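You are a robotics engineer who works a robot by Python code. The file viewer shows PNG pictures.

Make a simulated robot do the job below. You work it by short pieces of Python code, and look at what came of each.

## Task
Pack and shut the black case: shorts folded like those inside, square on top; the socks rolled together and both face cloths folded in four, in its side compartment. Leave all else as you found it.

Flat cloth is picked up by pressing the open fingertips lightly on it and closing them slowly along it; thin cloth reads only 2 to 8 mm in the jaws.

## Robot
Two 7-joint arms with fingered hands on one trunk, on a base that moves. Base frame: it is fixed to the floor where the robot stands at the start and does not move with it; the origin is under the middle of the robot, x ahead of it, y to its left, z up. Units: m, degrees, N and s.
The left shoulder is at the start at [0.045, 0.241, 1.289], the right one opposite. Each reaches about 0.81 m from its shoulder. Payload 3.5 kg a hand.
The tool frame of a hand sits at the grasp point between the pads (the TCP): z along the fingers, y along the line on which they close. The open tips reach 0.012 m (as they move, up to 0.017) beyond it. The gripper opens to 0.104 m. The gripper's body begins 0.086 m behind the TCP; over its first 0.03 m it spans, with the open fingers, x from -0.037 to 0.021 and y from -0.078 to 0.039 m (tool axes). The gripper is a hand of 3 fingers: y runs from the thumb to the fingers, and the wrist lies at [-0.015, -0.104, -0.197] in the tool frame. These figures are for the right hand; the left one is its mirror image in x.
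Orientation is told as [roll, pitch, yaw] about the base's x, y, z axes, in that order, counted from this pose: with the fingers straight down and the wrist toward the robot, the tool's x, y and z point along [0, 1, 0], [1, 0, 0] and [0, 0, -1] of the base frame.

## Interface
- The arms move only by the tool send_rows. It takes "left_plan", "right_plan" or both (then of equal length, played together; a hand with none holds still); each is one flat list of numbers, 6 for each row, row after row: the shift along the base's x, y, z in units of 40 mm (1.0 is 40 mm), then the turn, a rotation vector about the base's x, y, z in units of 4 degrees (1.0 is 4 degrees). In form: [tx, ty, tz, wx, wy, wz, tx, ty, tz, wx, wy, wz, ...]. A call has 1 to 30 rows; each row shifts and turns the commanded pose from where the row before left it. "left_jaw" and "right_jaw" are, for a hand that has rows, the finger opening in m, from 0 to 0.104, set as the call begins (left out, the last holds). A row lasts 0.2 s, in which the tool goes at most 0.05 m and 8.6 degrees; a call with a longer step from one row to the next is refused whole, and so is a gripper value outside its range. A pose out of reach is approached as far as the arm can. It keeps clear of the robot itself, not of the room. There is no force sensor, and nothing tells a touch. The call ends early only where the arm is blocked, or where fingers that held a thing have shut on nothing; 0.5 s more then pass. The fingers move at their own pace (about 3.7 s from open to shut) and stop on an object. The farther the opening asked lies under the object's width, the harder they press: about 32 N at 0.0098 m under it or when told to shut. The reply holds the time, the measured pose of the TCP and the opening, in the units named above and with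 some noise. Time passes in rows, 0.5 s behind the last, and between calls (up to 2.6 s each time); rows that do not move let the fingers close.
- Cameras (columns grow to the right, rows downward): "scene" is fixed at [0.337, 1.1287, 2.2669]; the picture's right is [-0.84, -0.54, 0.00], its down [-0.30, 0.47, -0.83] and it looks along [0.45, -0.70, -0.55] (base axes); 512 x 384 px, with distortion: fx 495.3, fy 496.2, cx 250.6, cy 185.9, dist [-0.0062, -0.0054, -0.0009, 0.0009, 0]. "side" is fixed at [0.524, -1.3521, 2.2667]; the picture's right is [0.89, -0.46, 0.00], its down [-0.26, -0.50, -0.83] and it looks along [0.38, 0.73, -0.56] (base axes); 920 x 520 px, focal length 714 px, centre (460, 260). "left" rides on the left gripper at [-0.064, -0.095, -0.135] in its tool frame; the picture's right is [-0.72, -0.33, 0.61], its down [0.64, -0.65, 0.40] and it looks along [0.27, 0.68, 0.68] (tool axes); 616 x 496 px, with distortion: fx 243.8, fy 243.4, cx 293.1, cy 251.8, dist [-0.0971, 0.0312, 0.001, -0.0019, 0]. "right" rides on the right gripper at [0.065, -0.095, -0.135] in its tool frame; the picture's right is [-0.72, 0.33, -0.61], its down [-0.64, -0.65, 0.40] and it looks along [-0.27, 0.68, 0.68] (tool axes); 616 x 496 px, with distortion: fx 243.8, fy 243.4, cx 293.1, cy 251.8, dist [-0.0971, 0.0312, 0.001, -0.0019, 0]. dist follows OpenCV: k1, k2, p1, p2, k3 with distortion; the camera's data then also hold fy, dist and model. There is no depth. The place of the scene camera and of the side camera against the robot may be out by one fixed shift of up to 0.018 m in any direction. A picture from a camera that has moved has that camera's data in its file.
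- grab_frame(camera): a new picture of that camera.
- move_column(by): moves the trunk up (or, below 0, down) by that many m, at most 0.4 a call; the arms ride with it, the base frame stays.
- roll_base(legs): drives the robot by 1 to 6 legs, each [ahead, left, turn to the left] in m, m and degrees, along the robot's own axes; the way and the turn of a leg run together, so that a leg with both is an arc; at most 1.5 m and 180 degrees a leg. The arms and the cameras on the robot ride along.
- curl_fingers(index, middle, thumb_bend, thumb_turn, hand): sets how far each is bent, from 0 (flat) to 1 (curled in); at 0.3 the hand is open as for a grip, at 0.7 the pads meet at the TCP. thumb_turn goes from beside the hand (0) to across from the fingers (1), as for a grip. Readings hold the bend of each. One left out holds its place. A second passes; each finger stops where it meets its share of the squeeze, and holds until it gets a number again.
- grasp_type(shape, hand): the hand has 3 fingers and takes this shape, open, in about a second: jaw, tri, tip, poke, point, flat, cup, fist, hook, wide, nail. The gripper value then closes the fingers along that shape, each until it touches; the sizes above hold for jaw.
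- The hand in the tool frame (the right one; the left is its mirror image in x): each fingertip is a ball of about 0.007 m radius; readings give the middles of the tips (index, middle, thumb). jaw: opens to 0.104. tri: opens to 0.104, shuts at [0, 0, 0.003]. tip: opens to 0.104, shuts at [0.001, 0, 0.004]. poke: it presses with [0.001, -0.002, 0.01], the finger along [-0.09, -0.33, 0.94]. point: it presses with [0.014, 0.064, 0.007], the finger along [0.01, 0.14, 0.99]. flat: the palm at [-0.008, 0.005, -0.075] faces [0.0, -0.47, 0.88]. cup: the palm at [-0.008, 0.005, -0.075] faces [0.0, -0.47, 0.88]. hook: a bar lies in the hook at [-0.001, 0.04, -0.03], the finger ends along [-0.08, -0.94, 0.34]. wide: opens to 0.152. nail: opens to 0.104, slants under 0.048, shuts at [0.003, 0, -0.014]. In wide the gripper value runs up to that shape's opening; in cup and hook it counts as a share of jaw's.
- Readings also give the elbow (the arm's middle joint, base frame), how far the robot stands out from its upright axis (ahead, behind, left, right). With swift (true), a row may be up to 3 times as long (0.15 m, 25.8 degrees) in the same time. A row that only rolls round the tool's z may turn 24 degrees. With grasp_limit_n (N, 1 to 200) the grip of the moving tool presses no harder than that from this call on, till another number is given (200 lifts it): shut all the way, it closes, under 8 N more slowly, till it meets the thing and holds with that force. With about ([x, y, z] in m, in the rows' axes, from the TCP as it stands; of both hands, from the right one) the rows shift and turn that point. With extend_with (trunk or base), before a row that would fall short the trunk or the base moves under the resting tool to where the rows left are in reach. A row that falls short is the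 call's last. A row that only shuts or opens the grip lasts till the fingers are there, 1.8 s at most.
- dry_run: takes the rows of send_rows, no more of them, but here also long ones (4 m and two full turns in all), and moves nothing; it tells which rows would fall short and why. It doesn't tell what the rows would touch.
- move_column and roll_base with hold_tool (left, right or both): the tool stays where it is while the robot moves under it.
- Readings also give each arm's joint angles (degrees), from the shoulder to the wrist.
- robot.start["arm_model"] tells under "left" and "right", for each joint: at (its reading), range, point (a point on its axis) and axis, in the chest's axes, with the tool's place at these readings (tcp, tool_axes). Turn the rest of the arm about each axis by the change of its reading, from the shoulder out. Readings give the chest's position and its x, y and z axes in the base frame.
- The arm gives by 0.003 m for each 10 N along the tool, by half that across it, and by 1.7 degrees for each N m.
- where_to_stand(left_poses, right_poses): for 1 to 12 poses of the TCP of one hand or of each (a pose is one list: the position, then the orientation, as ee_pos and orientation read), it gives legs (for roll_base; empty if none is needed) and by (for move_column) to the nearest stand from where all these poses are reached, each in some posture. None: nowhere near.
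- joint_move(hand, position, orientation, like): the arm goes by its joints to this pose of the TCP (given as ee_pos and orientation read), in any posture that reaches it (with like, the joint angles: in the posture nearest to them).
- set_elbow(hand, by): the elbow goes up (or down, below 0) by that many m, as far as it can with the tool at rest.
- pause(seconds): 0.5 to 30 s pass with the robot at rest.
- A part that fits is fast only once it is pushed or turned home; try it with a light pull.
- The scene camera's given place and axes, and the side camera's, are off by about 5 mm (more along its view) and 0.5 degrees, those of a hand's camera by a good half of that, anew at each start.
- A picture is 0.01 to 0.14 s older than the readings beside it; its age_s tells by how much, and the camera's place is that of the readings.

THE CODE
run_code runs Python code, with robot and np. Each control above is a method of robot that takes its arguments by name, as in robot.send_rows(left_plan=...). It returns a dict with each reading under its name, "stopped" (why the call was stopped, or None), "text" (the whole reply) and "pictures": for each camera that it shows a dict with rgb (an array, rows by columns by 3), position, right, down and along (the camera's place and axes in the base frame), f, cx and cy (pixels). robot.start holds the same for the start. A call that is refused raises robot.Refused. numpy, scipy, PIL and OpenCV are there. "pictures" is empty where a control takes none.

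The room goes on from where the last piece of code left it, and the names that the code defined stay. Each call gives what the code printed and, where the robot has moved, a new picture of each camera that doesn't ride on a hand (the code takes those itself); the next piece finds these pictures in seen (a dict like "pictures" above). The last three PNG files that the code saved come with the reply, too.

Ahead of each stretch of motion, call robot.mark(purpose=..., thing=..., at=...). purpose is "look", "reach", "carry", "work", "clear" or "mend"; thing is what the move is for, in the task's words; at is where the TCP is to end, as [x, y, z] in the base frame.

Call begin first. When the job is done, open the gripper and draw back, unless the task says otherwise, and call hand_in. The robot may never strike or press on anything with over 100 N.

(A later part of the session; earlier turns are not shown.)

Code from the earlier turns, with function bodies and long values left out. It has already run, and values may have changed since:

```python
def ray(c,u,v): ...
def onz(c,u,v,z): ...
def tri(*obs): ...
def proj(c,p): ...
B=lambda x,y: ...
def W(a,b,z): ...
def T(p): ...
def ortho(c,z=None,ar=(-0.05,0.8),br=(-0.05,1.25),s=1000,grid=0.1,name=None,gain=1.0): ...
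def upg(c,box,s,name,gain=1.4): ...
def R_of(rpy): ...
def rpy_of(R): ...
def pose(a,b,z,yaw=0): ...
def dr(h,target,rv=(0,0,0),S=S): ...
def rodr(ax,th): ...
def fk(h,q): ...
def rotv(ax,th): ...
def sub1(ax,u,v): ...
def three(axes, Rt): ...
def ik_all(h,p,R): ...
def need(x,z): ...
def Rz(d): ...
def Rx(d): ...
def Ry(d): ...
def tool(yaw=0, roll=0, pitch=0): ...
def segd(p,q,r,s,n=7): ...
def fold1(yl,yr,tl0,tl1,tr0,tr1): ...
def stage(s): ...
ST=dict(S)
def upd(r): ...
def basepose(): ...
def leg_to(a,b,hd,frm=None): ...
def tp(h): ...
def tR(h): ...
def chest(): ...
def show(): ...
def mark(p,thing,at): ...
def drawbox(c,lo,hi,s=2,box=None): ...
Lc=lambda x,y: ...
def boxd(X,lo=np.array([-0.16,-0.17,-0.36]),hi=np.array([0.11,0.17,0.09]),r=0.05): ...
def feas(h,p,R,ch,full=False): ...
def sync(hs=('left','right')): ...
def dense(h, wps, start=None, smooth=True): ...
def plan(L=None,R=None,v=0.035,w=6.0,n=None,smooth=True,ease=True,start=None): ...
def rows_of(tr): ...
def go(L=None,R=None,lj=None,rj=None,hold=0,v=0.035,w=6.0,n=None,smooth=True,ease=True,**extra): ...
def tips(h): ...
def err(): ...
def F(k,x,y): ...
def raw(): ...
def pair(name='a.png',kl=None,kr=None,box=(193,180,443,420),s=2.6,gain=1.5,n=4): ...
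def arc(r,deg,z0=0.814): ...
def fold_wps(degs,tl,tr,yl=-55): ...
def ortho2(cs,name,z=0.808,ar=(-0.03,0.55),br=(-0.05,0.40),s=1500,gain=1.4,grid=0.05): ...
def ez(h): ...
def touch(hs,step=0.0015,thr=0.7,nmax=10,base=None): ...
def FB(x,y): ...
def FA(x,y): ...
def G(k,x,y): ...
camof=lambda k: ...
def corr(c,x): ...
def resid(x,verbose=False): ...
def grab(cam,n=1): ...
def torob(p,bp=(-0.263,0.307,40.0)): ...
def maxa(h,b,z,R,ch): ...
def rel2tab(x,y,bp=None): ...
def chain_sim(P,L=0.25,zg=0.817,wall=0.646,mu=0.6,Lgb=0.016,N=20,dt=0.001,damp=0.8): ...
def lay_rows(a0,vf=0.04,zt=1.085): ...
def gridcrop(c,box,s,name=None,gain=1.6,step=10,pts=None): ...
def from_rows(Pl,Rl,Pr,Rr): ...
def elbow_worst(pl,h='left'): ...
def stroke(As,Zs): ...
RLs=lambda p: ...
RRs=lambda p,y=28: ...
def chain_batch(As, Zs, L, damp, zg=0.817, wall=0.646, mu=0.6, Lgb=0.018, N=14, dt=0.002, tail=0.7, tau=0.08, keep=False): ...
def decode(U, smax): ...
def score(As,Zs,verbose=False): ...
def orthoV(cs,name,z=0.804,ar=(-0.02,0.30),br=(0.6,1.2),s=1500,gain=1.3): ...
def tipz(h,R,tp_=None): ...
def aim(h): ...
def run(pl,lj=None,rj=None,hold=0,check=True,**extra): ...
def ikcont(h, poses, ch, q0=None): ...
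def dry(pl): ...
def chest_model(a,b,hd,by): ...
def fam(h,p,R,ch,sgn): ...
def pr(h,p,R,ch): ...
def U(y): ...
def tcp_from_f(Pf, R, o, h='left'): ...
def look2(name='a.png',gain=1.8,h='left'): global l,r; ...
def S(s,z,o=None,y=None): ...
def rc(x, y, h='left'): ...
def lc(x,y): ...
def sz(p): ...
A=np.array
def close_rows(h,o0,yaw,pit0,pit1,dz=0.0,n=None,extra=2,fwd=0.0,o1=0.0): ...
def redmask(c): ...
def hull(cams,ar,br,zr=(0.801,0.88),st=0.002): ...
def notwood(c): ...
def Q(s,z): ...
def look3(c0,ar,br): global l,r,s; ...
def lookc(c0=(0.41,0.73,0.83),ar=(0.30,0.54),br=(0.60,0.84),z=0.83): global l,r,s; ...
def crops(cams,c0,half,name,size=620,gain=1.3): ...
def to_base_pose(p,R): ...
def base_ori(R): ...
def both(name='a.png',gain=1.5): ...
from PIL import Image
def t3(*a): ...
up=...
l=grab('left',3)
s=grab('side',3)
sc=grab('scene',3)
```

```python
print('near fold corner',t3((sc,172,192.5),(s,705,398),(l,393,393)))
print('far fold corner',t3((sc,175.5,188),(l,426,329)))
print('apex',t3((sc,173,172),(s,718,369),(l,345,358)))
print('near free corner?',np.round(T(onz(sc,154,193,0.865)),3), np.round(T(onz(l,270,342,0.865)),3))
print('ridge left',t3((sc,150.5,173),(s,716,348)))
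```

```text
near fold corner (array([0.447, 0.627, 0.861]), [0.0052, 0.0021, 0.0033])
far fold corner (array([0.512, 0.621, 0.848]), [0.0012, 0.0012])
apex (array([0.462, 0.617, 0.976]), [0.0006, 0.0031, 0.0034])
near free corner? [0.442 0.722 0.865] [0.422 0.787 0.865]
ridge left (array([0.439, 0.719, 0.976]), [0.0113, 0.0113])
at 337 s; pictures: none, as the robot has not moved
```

```python
dn=[(A([0.474,0.674,0.948]),tool(55,0,-4)),(A([0.482,0.675,0.926]),tool(55,0,-4)),(A([0.512,0.676,0.907]),tool(54,0,-4)),(A([0.547,0.677,0.884]),tool(51,0,-4)),(A([0.581,0.678,0.858]),tool(48,0,-4)),(A([0.605,0.678,0.841]),tool(45,0,-4))]
p_=plan(L=dn,v=0.016,w=5); d=dry(p_); print(d)
mark('mend','white face cloth',(0.605,0.678,0.841))
run(p_)
show(); print(tips('left'),ez('left'))
l=grab('left',3); s=grab('side',3); sc=grab('scene',3)
gridcrop(l,(160,220,500,496),3,name='/tmp/a.png',gain=1.5,step=20)
gridcrop(s,(670,330,810,450),7,name='/tmp/b.png',gain=1.3,step=10)
ortho2([s,l],'/tmp/c.png',z=0.822,ar=(0.40,0.68),br=(0.56,0.82),s=2200,gain=1.4)
```

```text
every row is in reach
t 341.7 base [-0.148  0.35   0.208] chest [-0.0747  0.3489  1.12  ] pitch 11.9 travel [-0.214, 0.54]
left [0.6037 0.6779 0.8399] rpy [-0.2 -3.8 45.3] open 0.0 bend [0.73, 0.68, 0.67, 1.0] q [88.0, 16.9, -70.8, 33.7, 32.7, -68.6, 68.6] elbow [0.2347 0.6521 1.054 ]
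right [0.4606 0.0893 0.9288] rpy [ 0.  -9.7  0. ] open 0.0492 bend [0.51, 0.51, 0.51, 1.0] q [88.8, 56.4, -75.3, 109.7, 46.2, -68.0, 57.8] elbow [ 0.1321 -0.1271  1.08  ]
[[0.6048 0.67   0.8383]
 [0.5998 0.6909 0.8331]
 [0.5849 0.6772 0.8365]] -1.0999999999999899
at 342 s; pictures: scene, side, a.png, b.png, c.png
```

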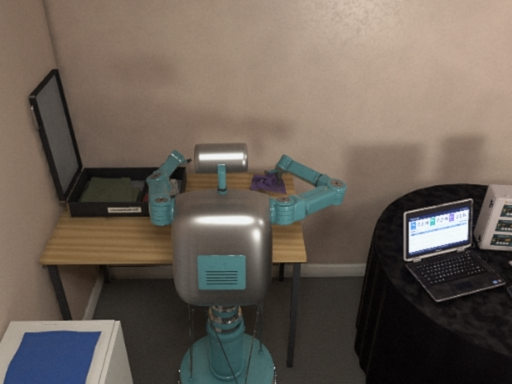

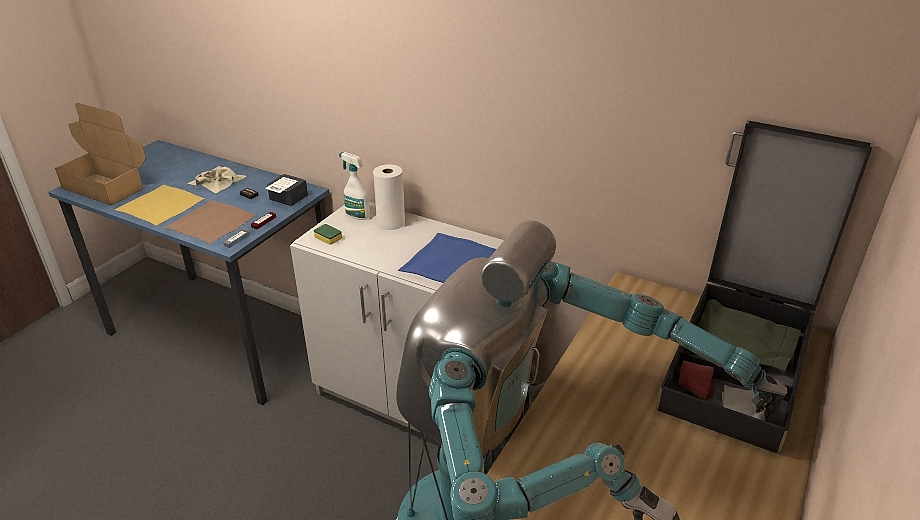

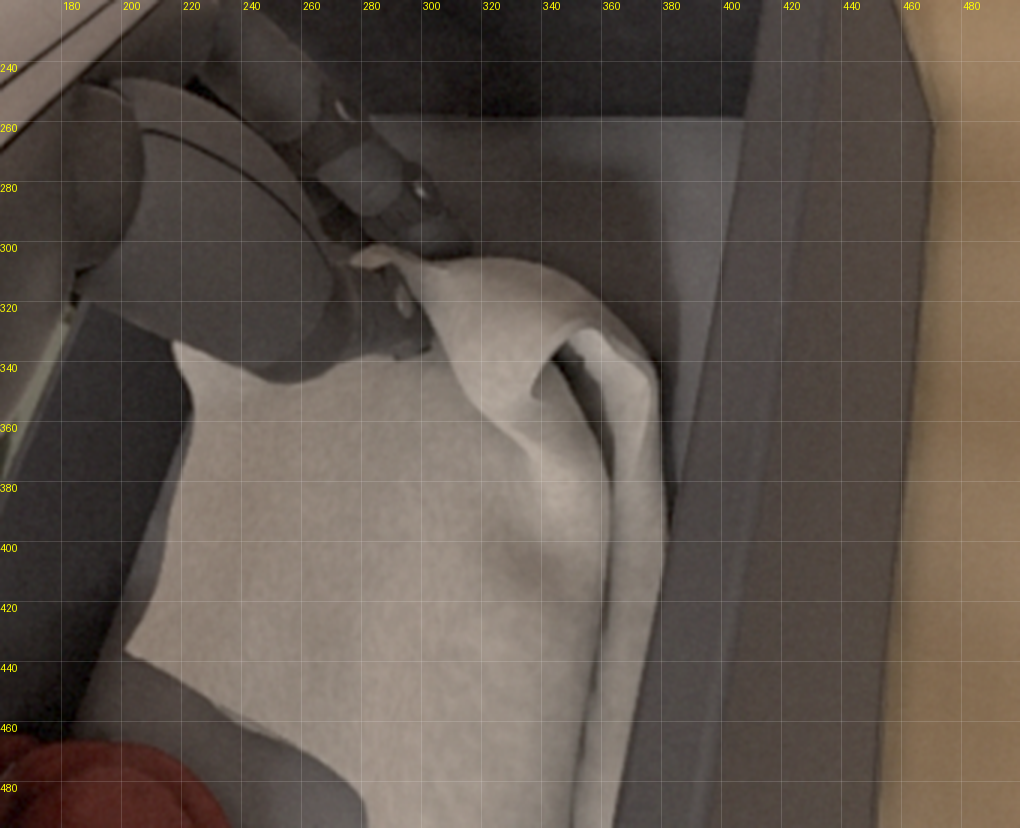

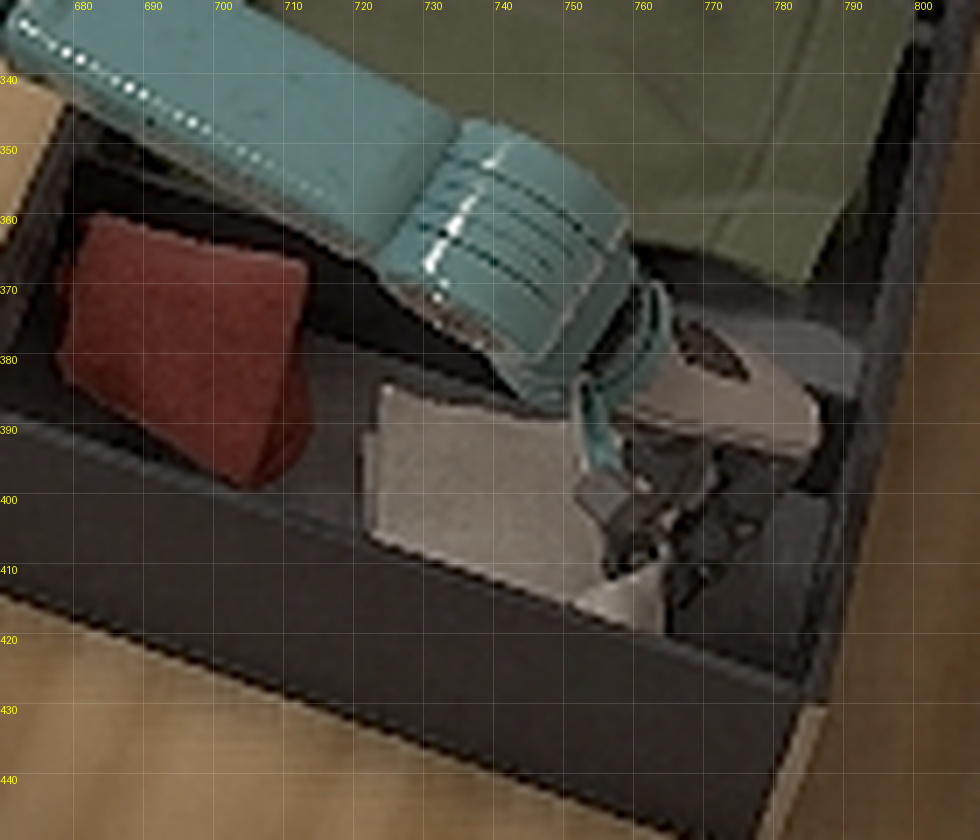

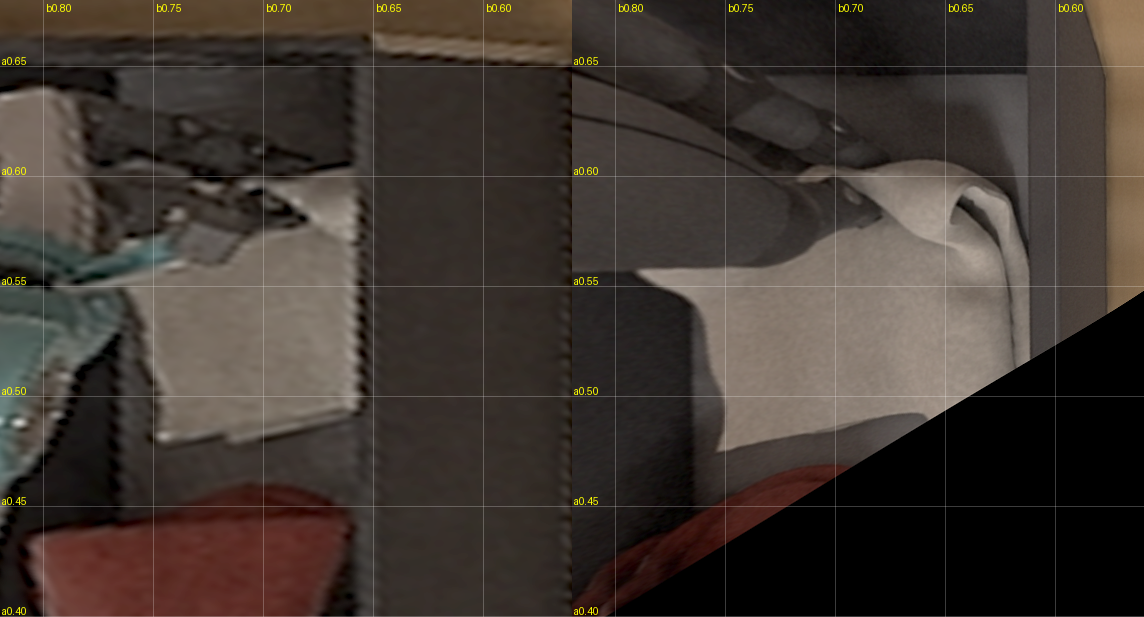

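```python
mark('clear','white face cloth',(0.59,0.672,0.90))
go(L=[(A([0.603,0.677,0.843]),tool(45,0,-4))],n=5,lj=0.036)
print(ST['left_opening'])
go(L=[(A([0.598,0.675,0.865]),tool(44,0,-5)),(A([0.585,0.67,0.91]),tool(36,0,-8))],n=6)
show()
l=grab('left',3); s=grab('side',3); sc=grab('scene',3)
gridcrop(l,(160,220,500,496),3,name='/tmp/a.png',gain=1.5,step=20)
gridcrop(s,(670,330,810,450),7,name='/tmp/b.png',gain=1.3,step=10)
ortho2([s,l],'/tmp/c.png',z=0.822,ar=(0.40,0.68),br=(0.56,0.82),s=2200,gain=1.4)
```

```text
0.0304
t 345.4 base [-0.148  0.35   0.208] chest [-0.075   0.3491  1.1207] pitch 11.9 travel [-0.214, 0.54]
left [0.5837 0.6704 0.9093] rpy [-0.1 -8.  36.1] open 0.0356 bend [0.56, 0.57, 0.57, 1.0] q [90.4, 30.7, -72.6, 62.7, 34.5, -77.3, 68.8] elbow [0.2144 0.72   1.07  ]
right [0.4607 0.0894 0.9288] rpy [ 0.  -9.7  0. ] open 0.0492 bend [0.51, 0.51, 0.51, 1.0] q [88.7, 56.4, -75.3, 109.6, 46.2, -67.9, 57.8] elbow [ 0.1321 -0.1271  1.08  ]
at 345 s; pictures: scene, side, a.png, b.png, c.png
```

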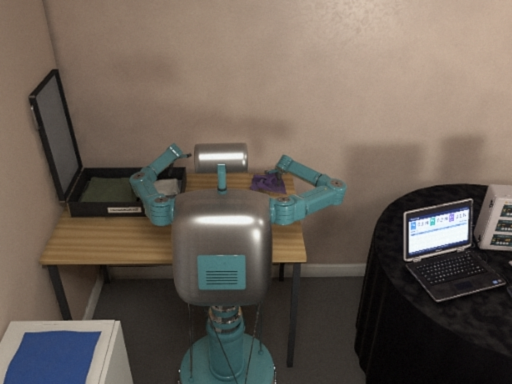

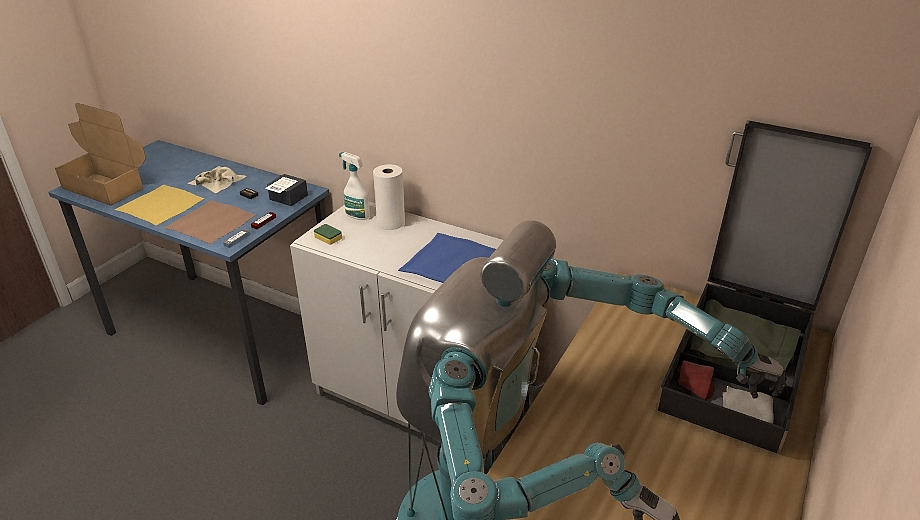

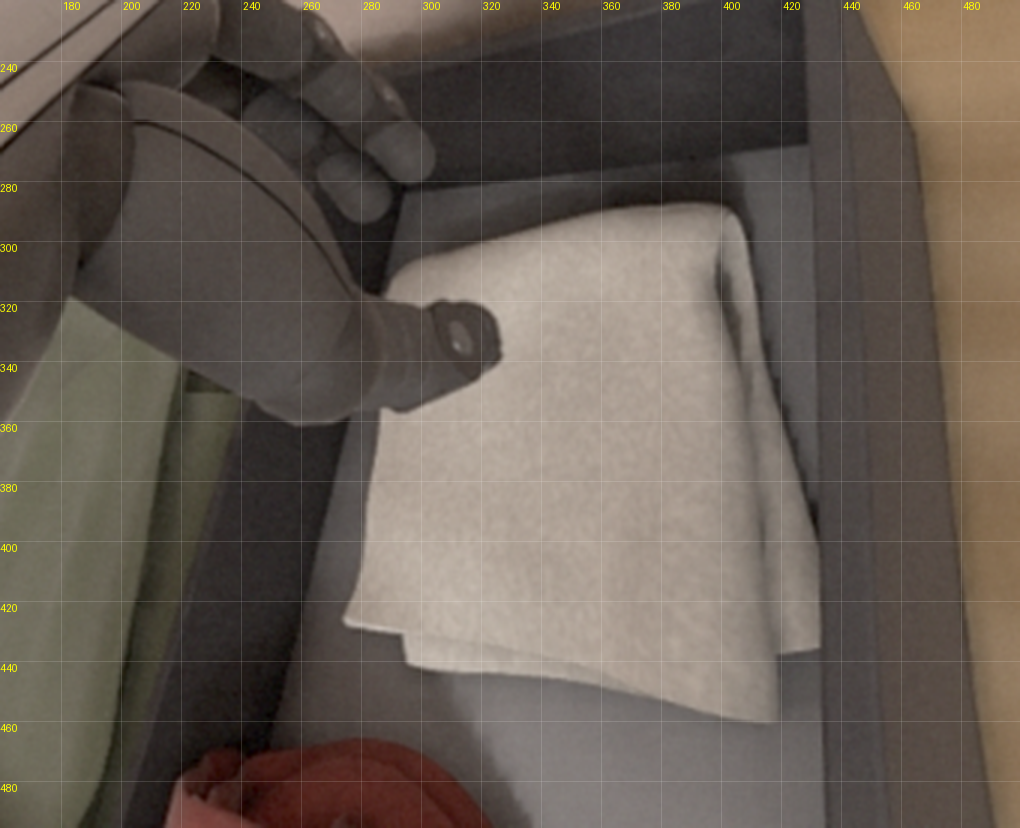

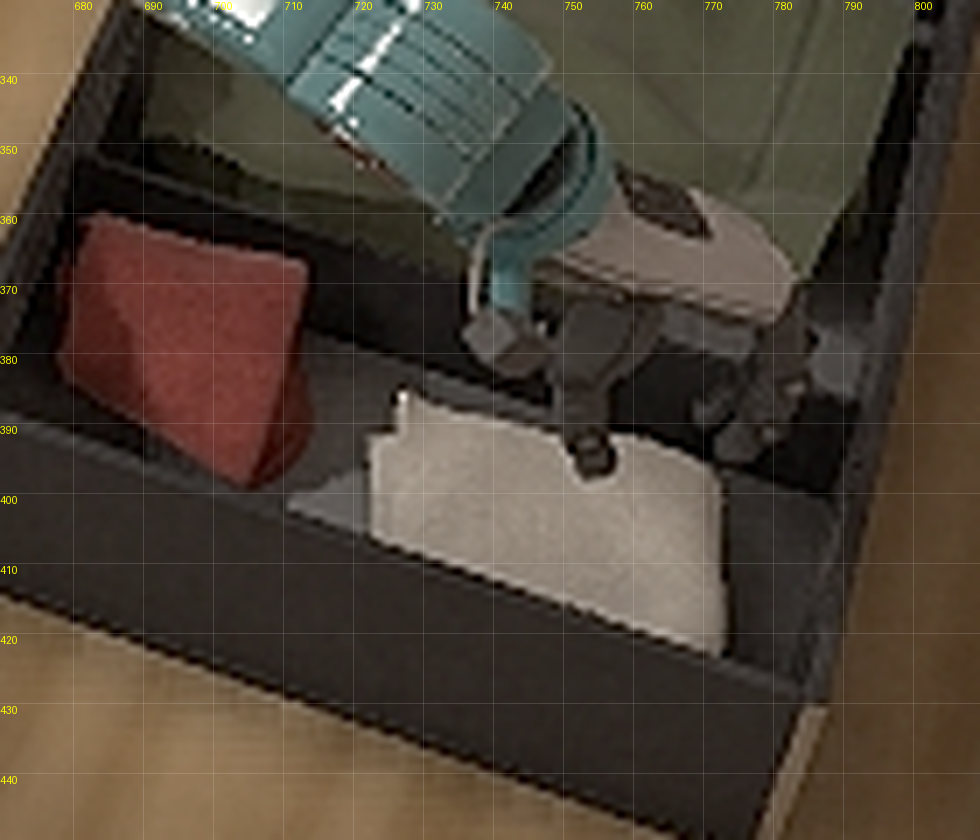

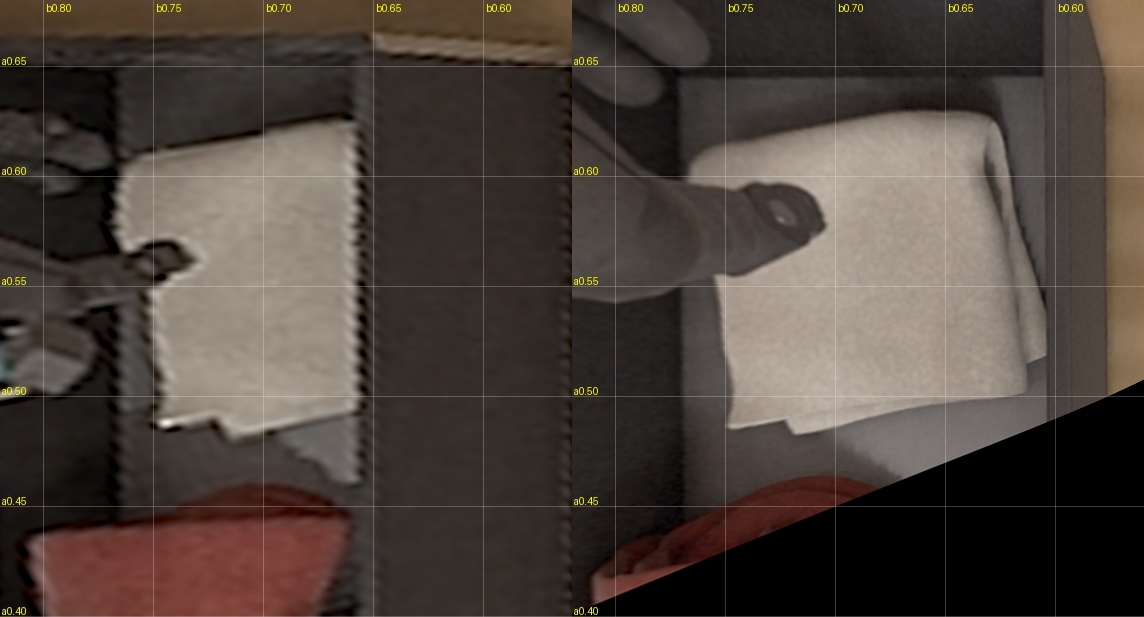

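```python
r=grab('right',6); sc=grab('scene',6)
rp0=r
gridcrop(r,(140,160,310,330),6,name='/tmp/a.png',gain=2.2,step=10)
ortho2([r,sc],'/tmp/b.png',z=0.808,ar=(0.46,0.76),br=(-0.02,0.28),s=2400,gain=2.0)
```

```text
at 345 s; pictures: a.png, b.png
```

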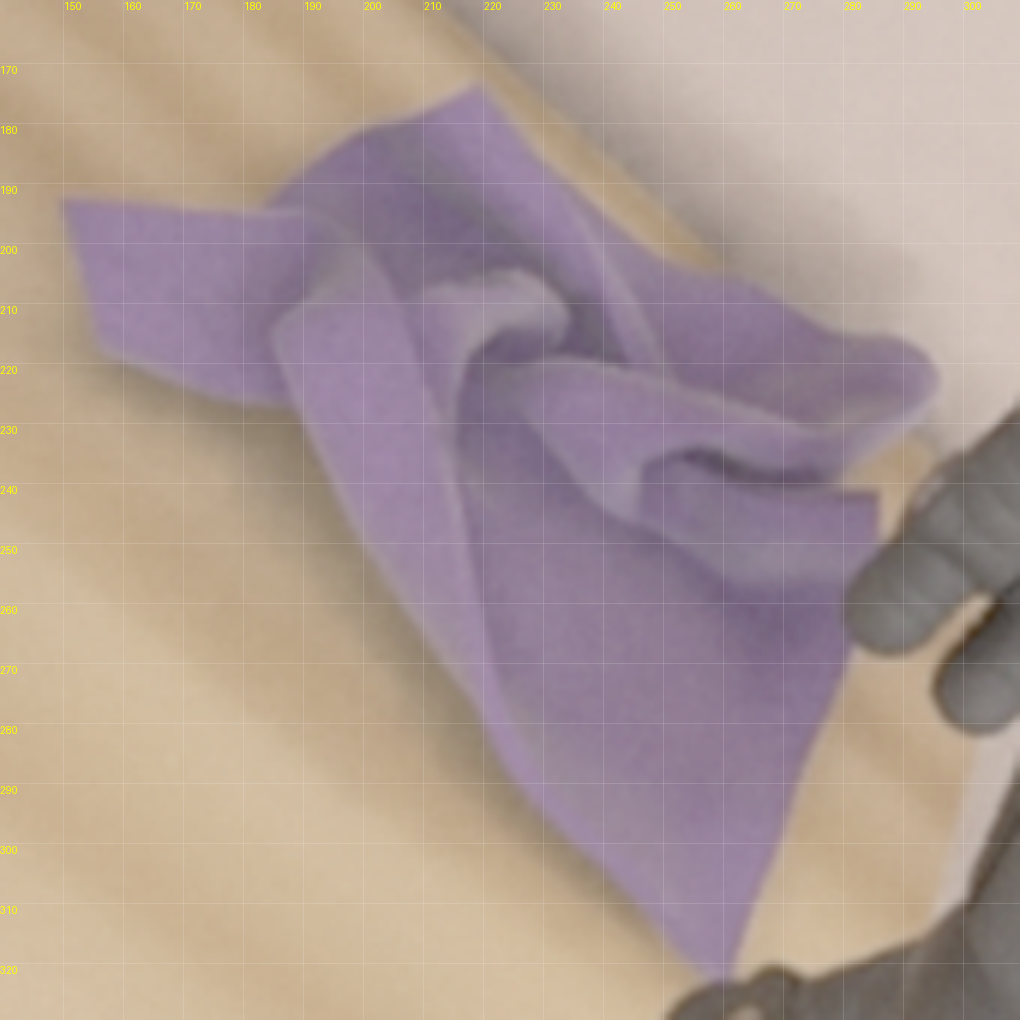

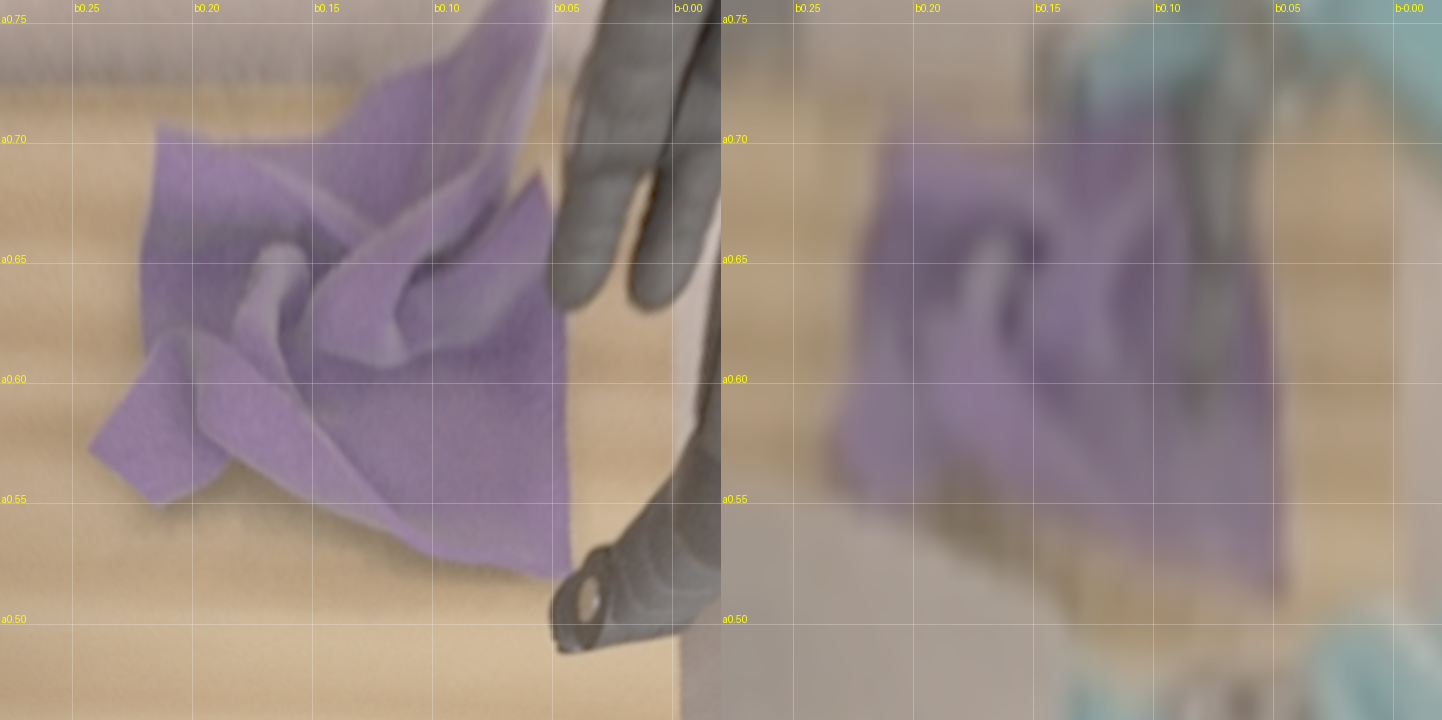

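```python
ch=chest()
print(np.round(t3((r,149.8,193.3),(sc,*proj(sc,W(0.565,0.237,0.808))))[0],3))
for yw in (-20,-30,-40):
    for pt in (-20,-28,-35):
        print(yw,pt,np.round(feas('left',A([0.573,0.222,0.813]),tool(yw,0,pt),ch),3), end=' | ')
    print()
for yw in (0,15):
    for pt in (-2,-10):
        print('R',yw,pt,np.round(feas('right',A([0.537,0.064,0.813]),tool(yw,0,pt),ch),3))
L1=[(A([0.57,0.655,0.945]),tool(26,0,-11)),(A([0.54,0.50,0.95]),tool(0,0,-20)),(A([0.55,0.32,0.90]),tool(-24,0,-27)),(A([0.57,0.225,0.85]),tool(-32,0,-29)),(A([0.573,0.222,0.812]),tool(-32,0,-29))]
p_=plan(L=L1,v=0.04,w=7); print(dry(p_))
```

```text
[0.566 0.239 0.811]
-20 -20 [-1.     0.583] | -20 -28 [8.417 0.572] | -20 -35 [10.901  0.567] | 
-30 -20 [-1.     0.583] | -30 -28 [11.83   0.572] | -30 -35 [14.653  0.567] | 
-40 -20 [-1.     0.589] | -40 -28 [10.896  0.579] | -40 -35 [14.755  0.574] | 
R 0 -2 [63.42   0.497]
R 0 -10 [62.29   0.477]
R 15 -2 [65.92   0.509]
R 15 -10 [67.131  0.49 ]
every row is in reach
at 345 s; pictures: scene, side
```

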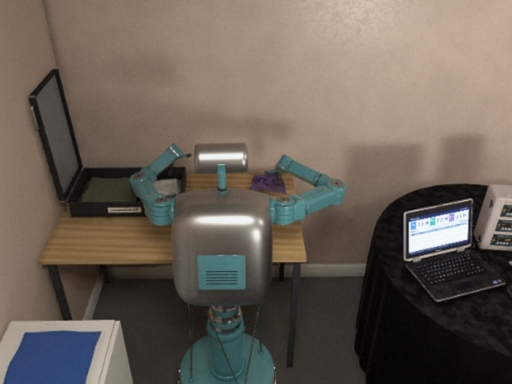

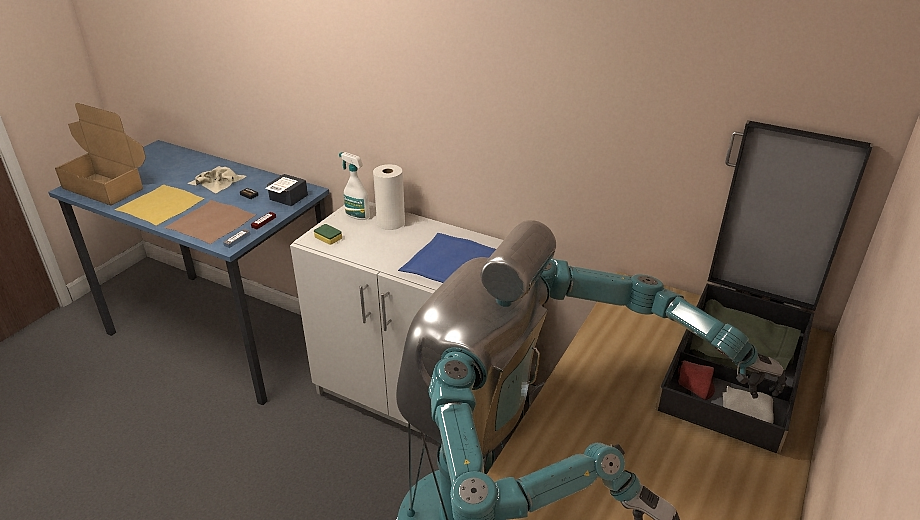

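```python
L1=[(A([0.57,0.655,0.945]),tool(26,0,-11)),(A([0.54,0.50,0.95]),tool(0,0,-20)),(A([0.545,0.33,0.905]),tool(-24,0,-27)),(A([0.566,0.226,0.85]),tool(-32,0,-29))]
R1=[(A([0.465,0.088,0.925]),tool(1,0,-10)),(A([0.485,0.08,0.905]),tool(5,0,-8)),(A([0.515,0.07,0.875]),tool(9,0,-5)),(A([0.534,0.064,0.85]),tool(12,0,-3))]
p_=plan(L=L1,R=R1,v=0.04,w=7); d=dry(p_); print(d)
mark('reach','purple face cloth',(0.566,0.226,0.85))
run(p_,lj=0.0,rj=0.0)
show(); print(tips('left')); print(tips('right'))
l=grab('left',4); r=grab('right',4)
Image.fromarray(np.clip(np.hstack([l['rgb'],r['rgb']])*1.4,0,255).astype(np.uint8)).save('/tmp/lr.png')
ortho2([l,r],'/tmp/b.png',z=0.806,ar=(0.46,0.76),br=(-0.02,0.28),s=2400,gain=2.0)
```

```text
every row is in reach
t 349.1 base [-0.148  0.35   0.208] chest [-0.0752  0.3491  1.1211] pitch 11.9 travel [-0.214, 0.54]
left [0.5641 0.2257 0.8483] rpy [ -0.3 -28.8 -31.5] open 0.0 bend [0.7, 0.71, 0.71, 1.0] q [81.1, -4.2, -82.2, 48.4, 21.5, -26.4, 52.8] elbow [0.2249 0.5393 1.015 ]
right [0.5342 0.0632 0.849 ] rpy [ 0.2 -3.1 11.6] open 0.0 bend [0.7, 0.71, 0.71, 1.0] q [85.9, 45.5, -78.4, 75.6, 64.5, -49.5, 23.4] elbow [ 0.169  -0.0867  1.059 ]
[[0.5657 0.2181 0.8465]
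 [0.5749 0.2319 0.8474]
 [0.5618 0.2288 0.8446]]
[[0.5363 0.0696 0.8457]
 [0.5396 0.0535 0.8464]
 [0.5289 0.0611 0.8472]]
at 349 s; pictures: scene, side, lr.png, b.png
```

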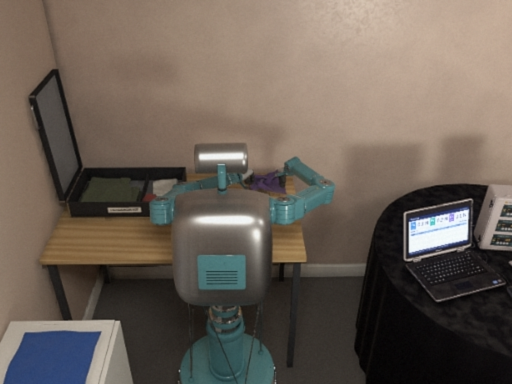

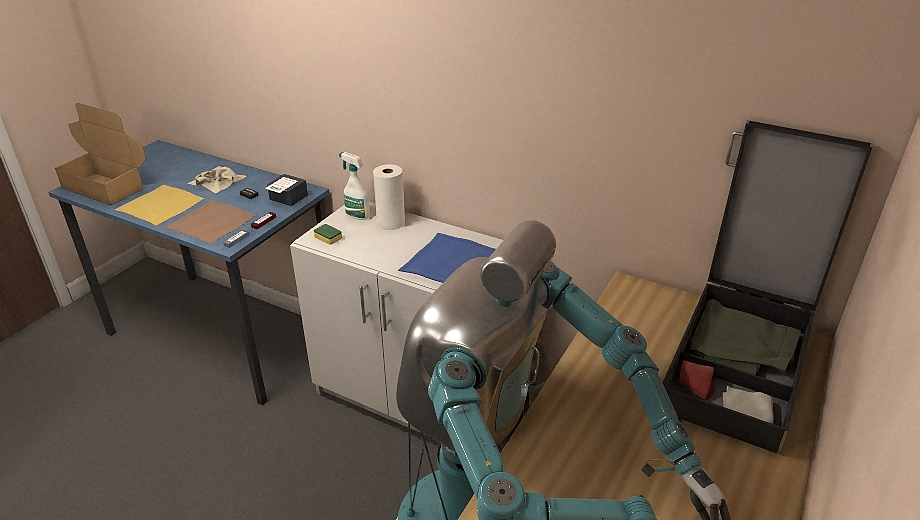

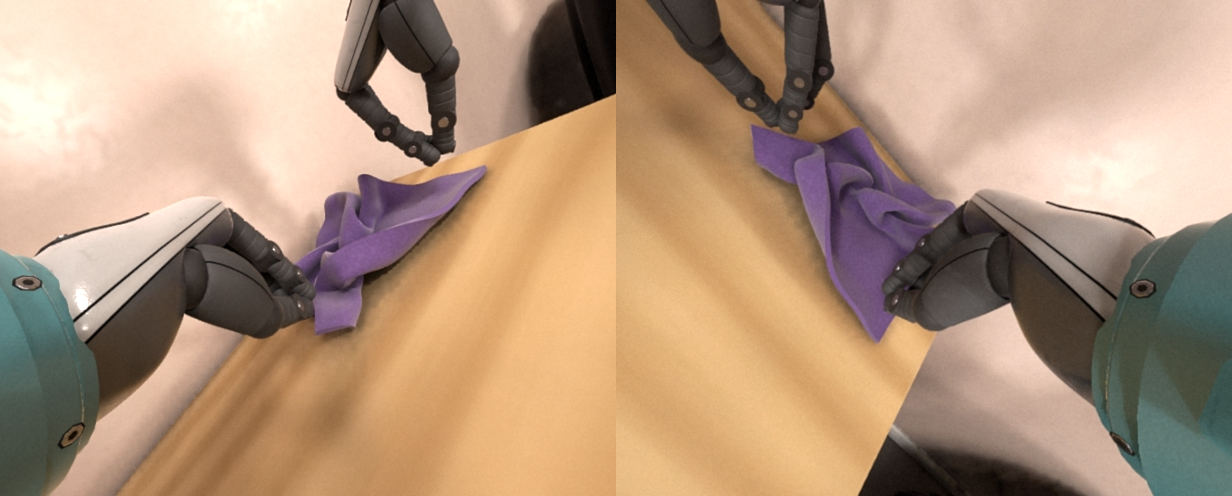

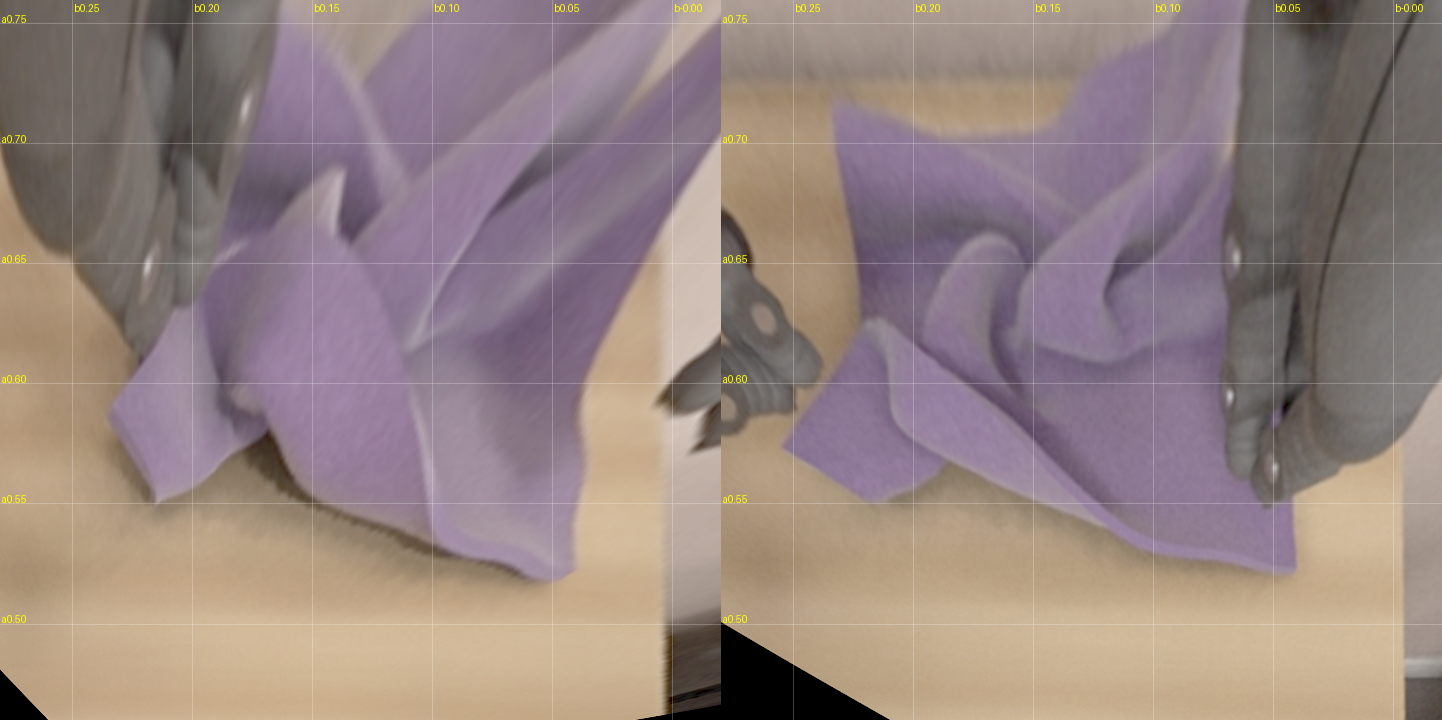

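```python
gridcrop(l,(290,160,500,350),5,name='/tmp/a.png',gain=2.2,step=10)
gridcrop(r,(120,110,300,350),4,name='/tmp/b.png',gain=2.2,step=10)
print(t3((l,316.5,334.5),(r,136,125)))
print(t3((l,355.5,327),(r,139,161)))
print(t3((l,486,167),(r,261,343)))
```

```text
(array([0.558, 0.237, 0.824]), [0.0004, 0.0004])
(array([0.548, 0.216, 0.808]), [0.0009, 0.0009])
(array([0.523, 0.04 , 0.803]), [0.0003, 0.0003])
at 349 s; pictures: a.png, b.png
```

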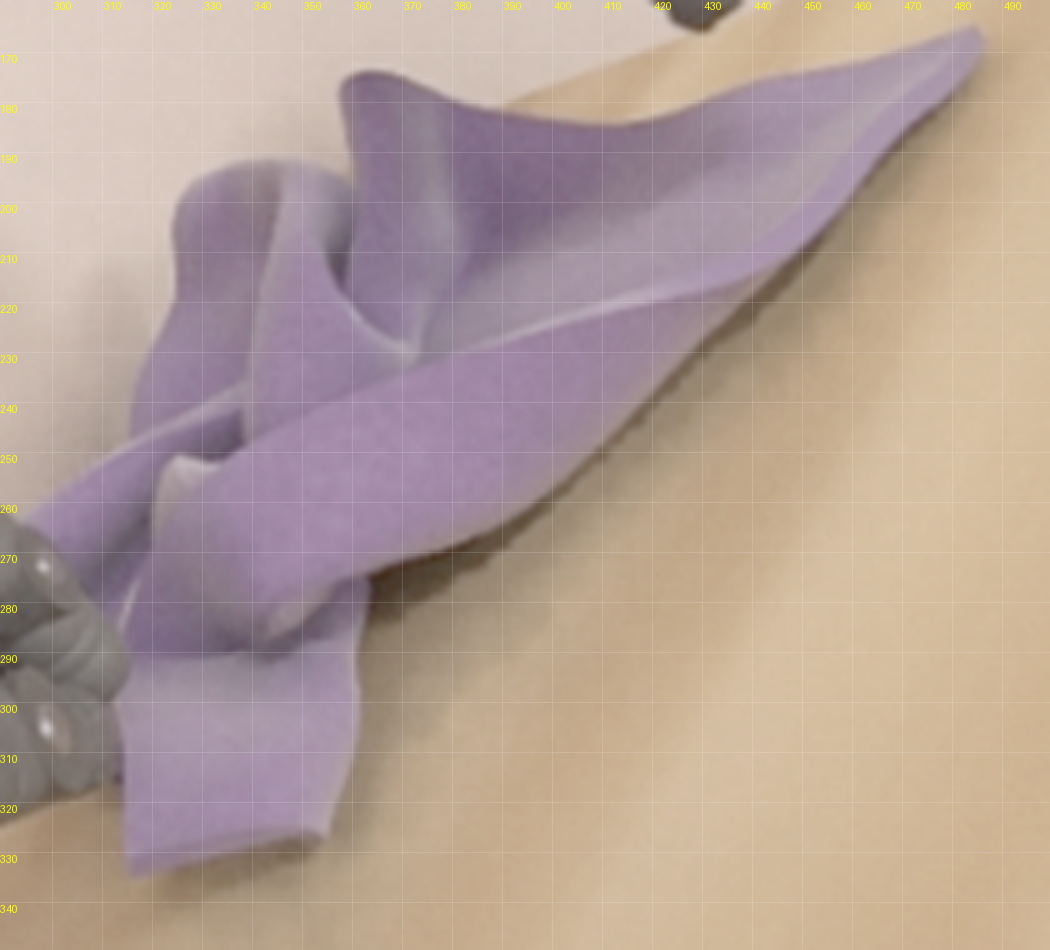

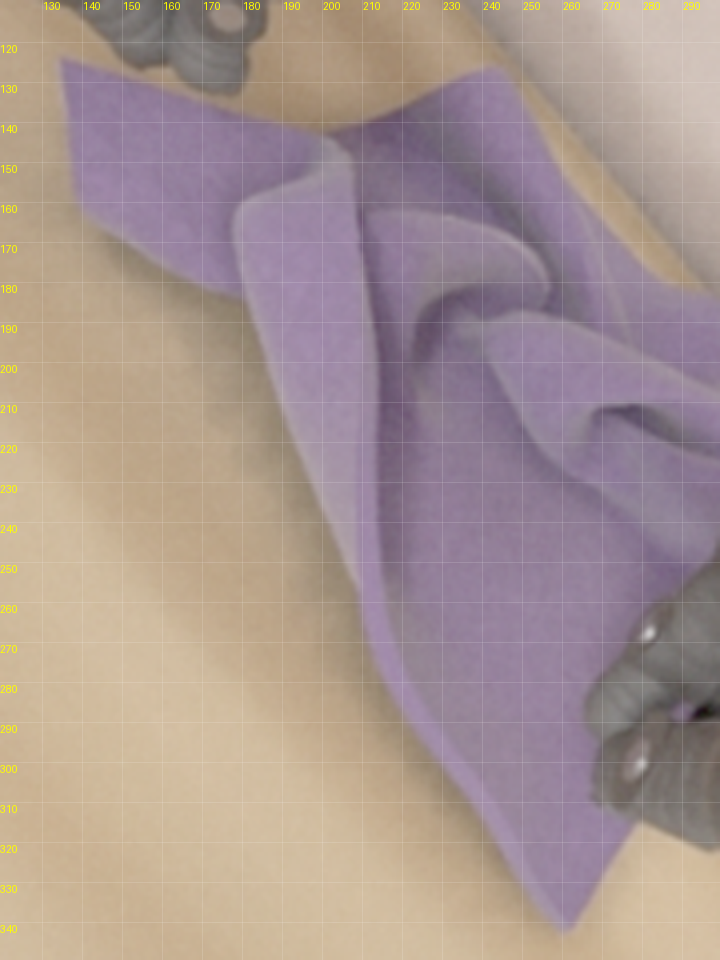

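```python
mark('reach','purple face cloth',(0.565,0.211,0.814))
go(L=[(A([0.565,0.213,0.826]),tool(-32,0,-29)),(A([0.565,0.211,0.8138]),tool(-32,0,-29))],R=[(A([0.541,0.061,0.826]),tool(12,0,-3)),(A([0.542,0.061,0.8128]),tool(12,0,-3))],n=6)
show(); print(tips('left'),ez('left')); print(tips('right'),ez('right'))
l=grab('left',4); r=grab('right',4)
gridcrop(l,(260,160,500,370),4,name='/tmp/a.png',gain=2.2,step=10)
gridcrop(r,(90,80,330,350),4,name='/tmp/b.png',gain=2.2,step=10)
```

```text
t 350.8 base [-0.148  0.35   0.208] chest [-0.0757  0.3494  1.1213] pitch 11.8 travel [-0.214, 0.54]
left [0.5637 0.2111 0.8149] rpy [ -0.3 -29.  -31.9] open 0.0 bend [0.71, 0.7, 0.72, 1.0] q [78.1, -10.8, -81.8, 36.0, 18.6, -19.2, 52.4] elbow [0.2121 0.5047 1.004 ]
right [0.5426 0.0612 0.8138] rpy [ 0.2 -3.2 11.7] open 0.0 bend [0.71, 0.72, 0.73, 1.0] q [82.4, 42.7, -78.4, 69.7, 64.2, -44.9, 20.8] elbow [ 0.1739 -0.0755  1.042 ]
[[0.5596 0.2066 0.8108]
 [0.575  0.2149 0.8148]
 [0.5659 0.2128 0.8137]] 1.0999999999999899
[[0.5416 0.0678 0.8108]
 [0.5467 0.0508 0.8112]
 [0.5419 0.0587 0.8126]] 1.0000000000000009
at 351 s; pictures: scene, side, a.png, b.png
```

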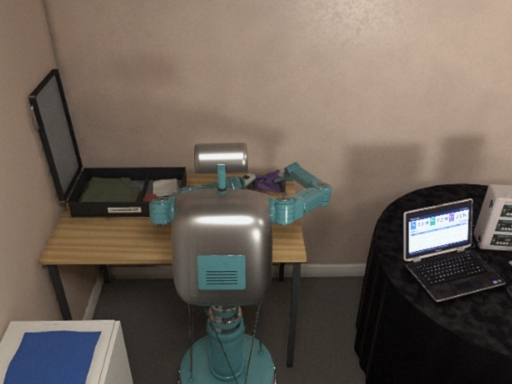

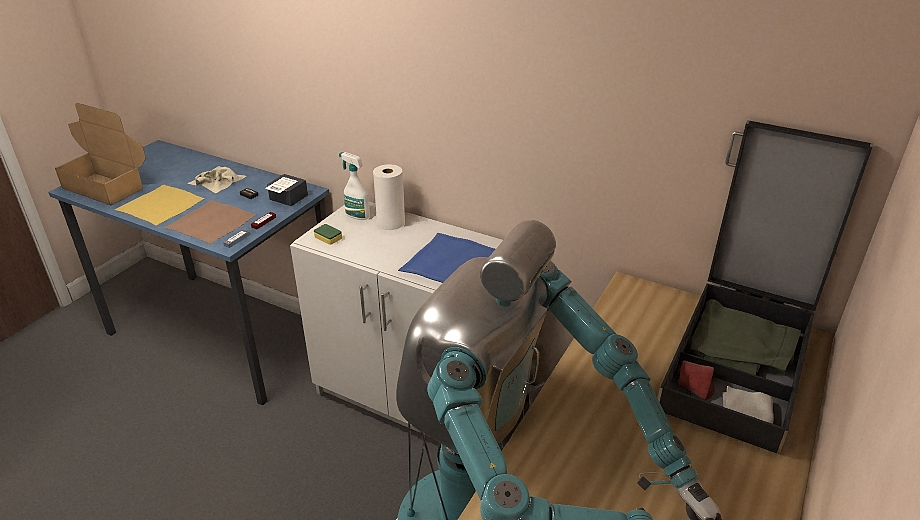

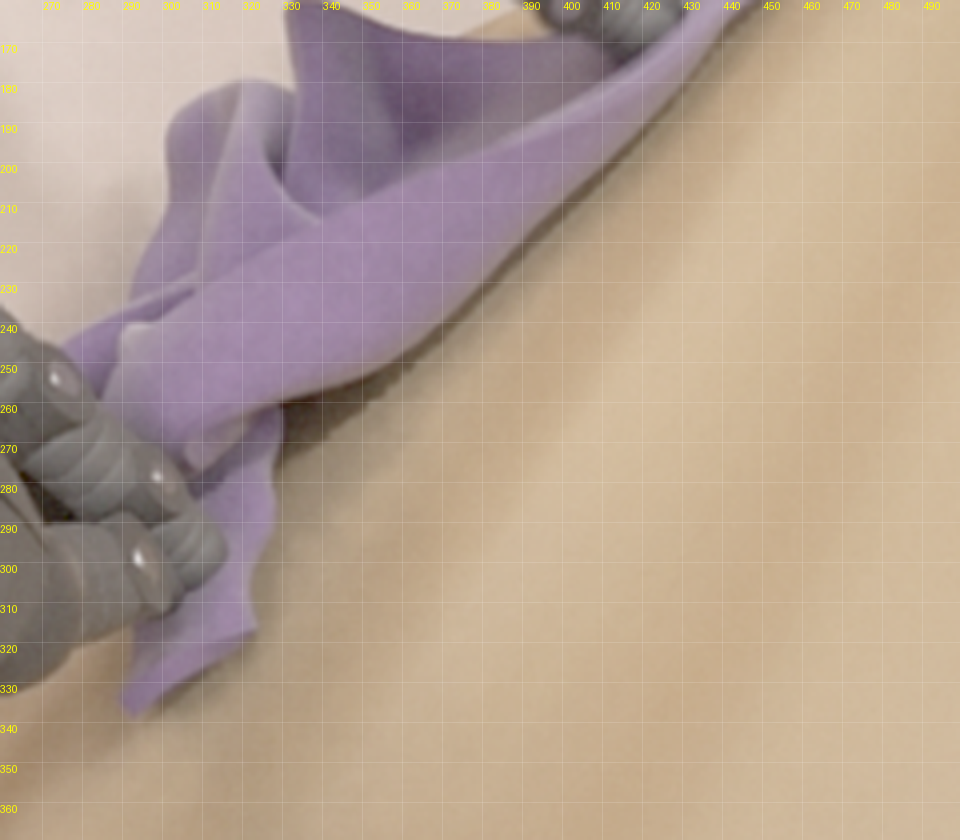

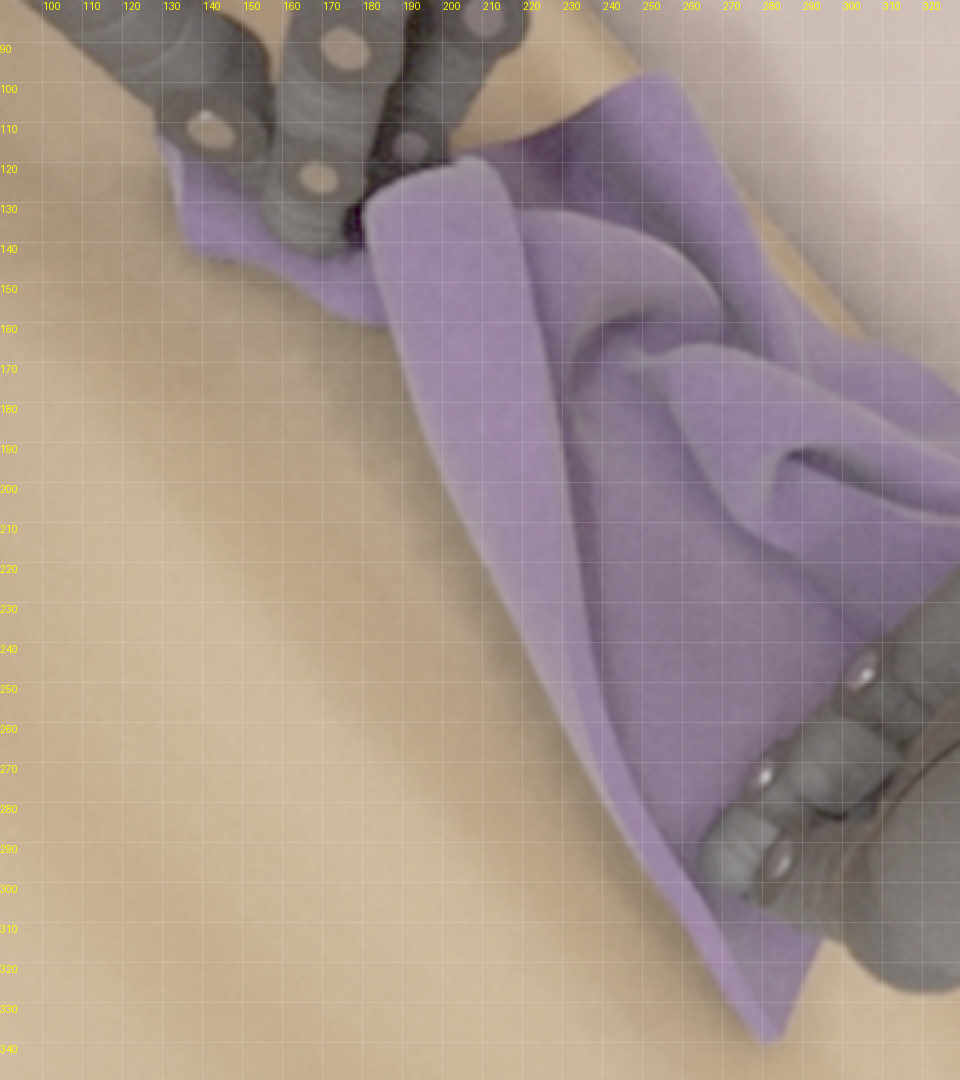

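```python
mark('work','purple face cloth',(0.53,0.275,0.814))
go(L=[(A([0.532,0.272,0.8138]),tool(-30,0,-29))],R=[(A([0.525,0.072,0.8128]),tool(12,0,-3))],n=8)
show(); print(tips('left'),ez('left')); print(tips('right'),ez('right'))
l=grab('left',4); r=grab('right',4)
Image.fromarray(np.clip(np.hstack([l['rgb'],r['rgb']])*1.4,0,255).astype(np.uint8)).save('/tmp/lr.png')
ortho2([l,r],'/tmp/b.png',z=0.806,ar=(0.46,0.76),br=(0.0,0.32),s=2200,gain=2.0)
```

```text
t 352.8 base [-0.148  0.35   0.208] chest [-0.0753  0.3492  1.1208] pitch 11.9 travel [-0.214, 0.54]
left [0.5311 0.2709 0.8151] rpy [ -0.3 -29.  -30. ] open 0.0 bend [0.71, 0.7, 0.72, 1.0] q [74.1, 7.6, -81.1, 67.5, 8.6, -33.0, 62.2] elbow [0.2143 0.6021 0.979 ]
right [0.5257 0.0715 0.8132] rpy [ 0.1 -2.8 11.6] open 0.0 bend [0.72, 0.72, 0.74, 1.0] q [82.9, 45.0, -80.5, 76.4, 60.9, -46.0, 27.2] elbow [ 0.167  -0.0842  1.045 ]
[[0.5285 0.2658 0.8123]
 [0.5422 0.2751 0.815 ]
 [0.5332 0.2727 0.8139]] 1.3000000000000789
[[0.5221 0.0768 0.811 ]
 [0.5294 0.059  0.8097]
 [0.5257 0.069  0.8135]] 0.40000000000006697
at 353 s; pictures: scene, side, lr.png, b.png
```

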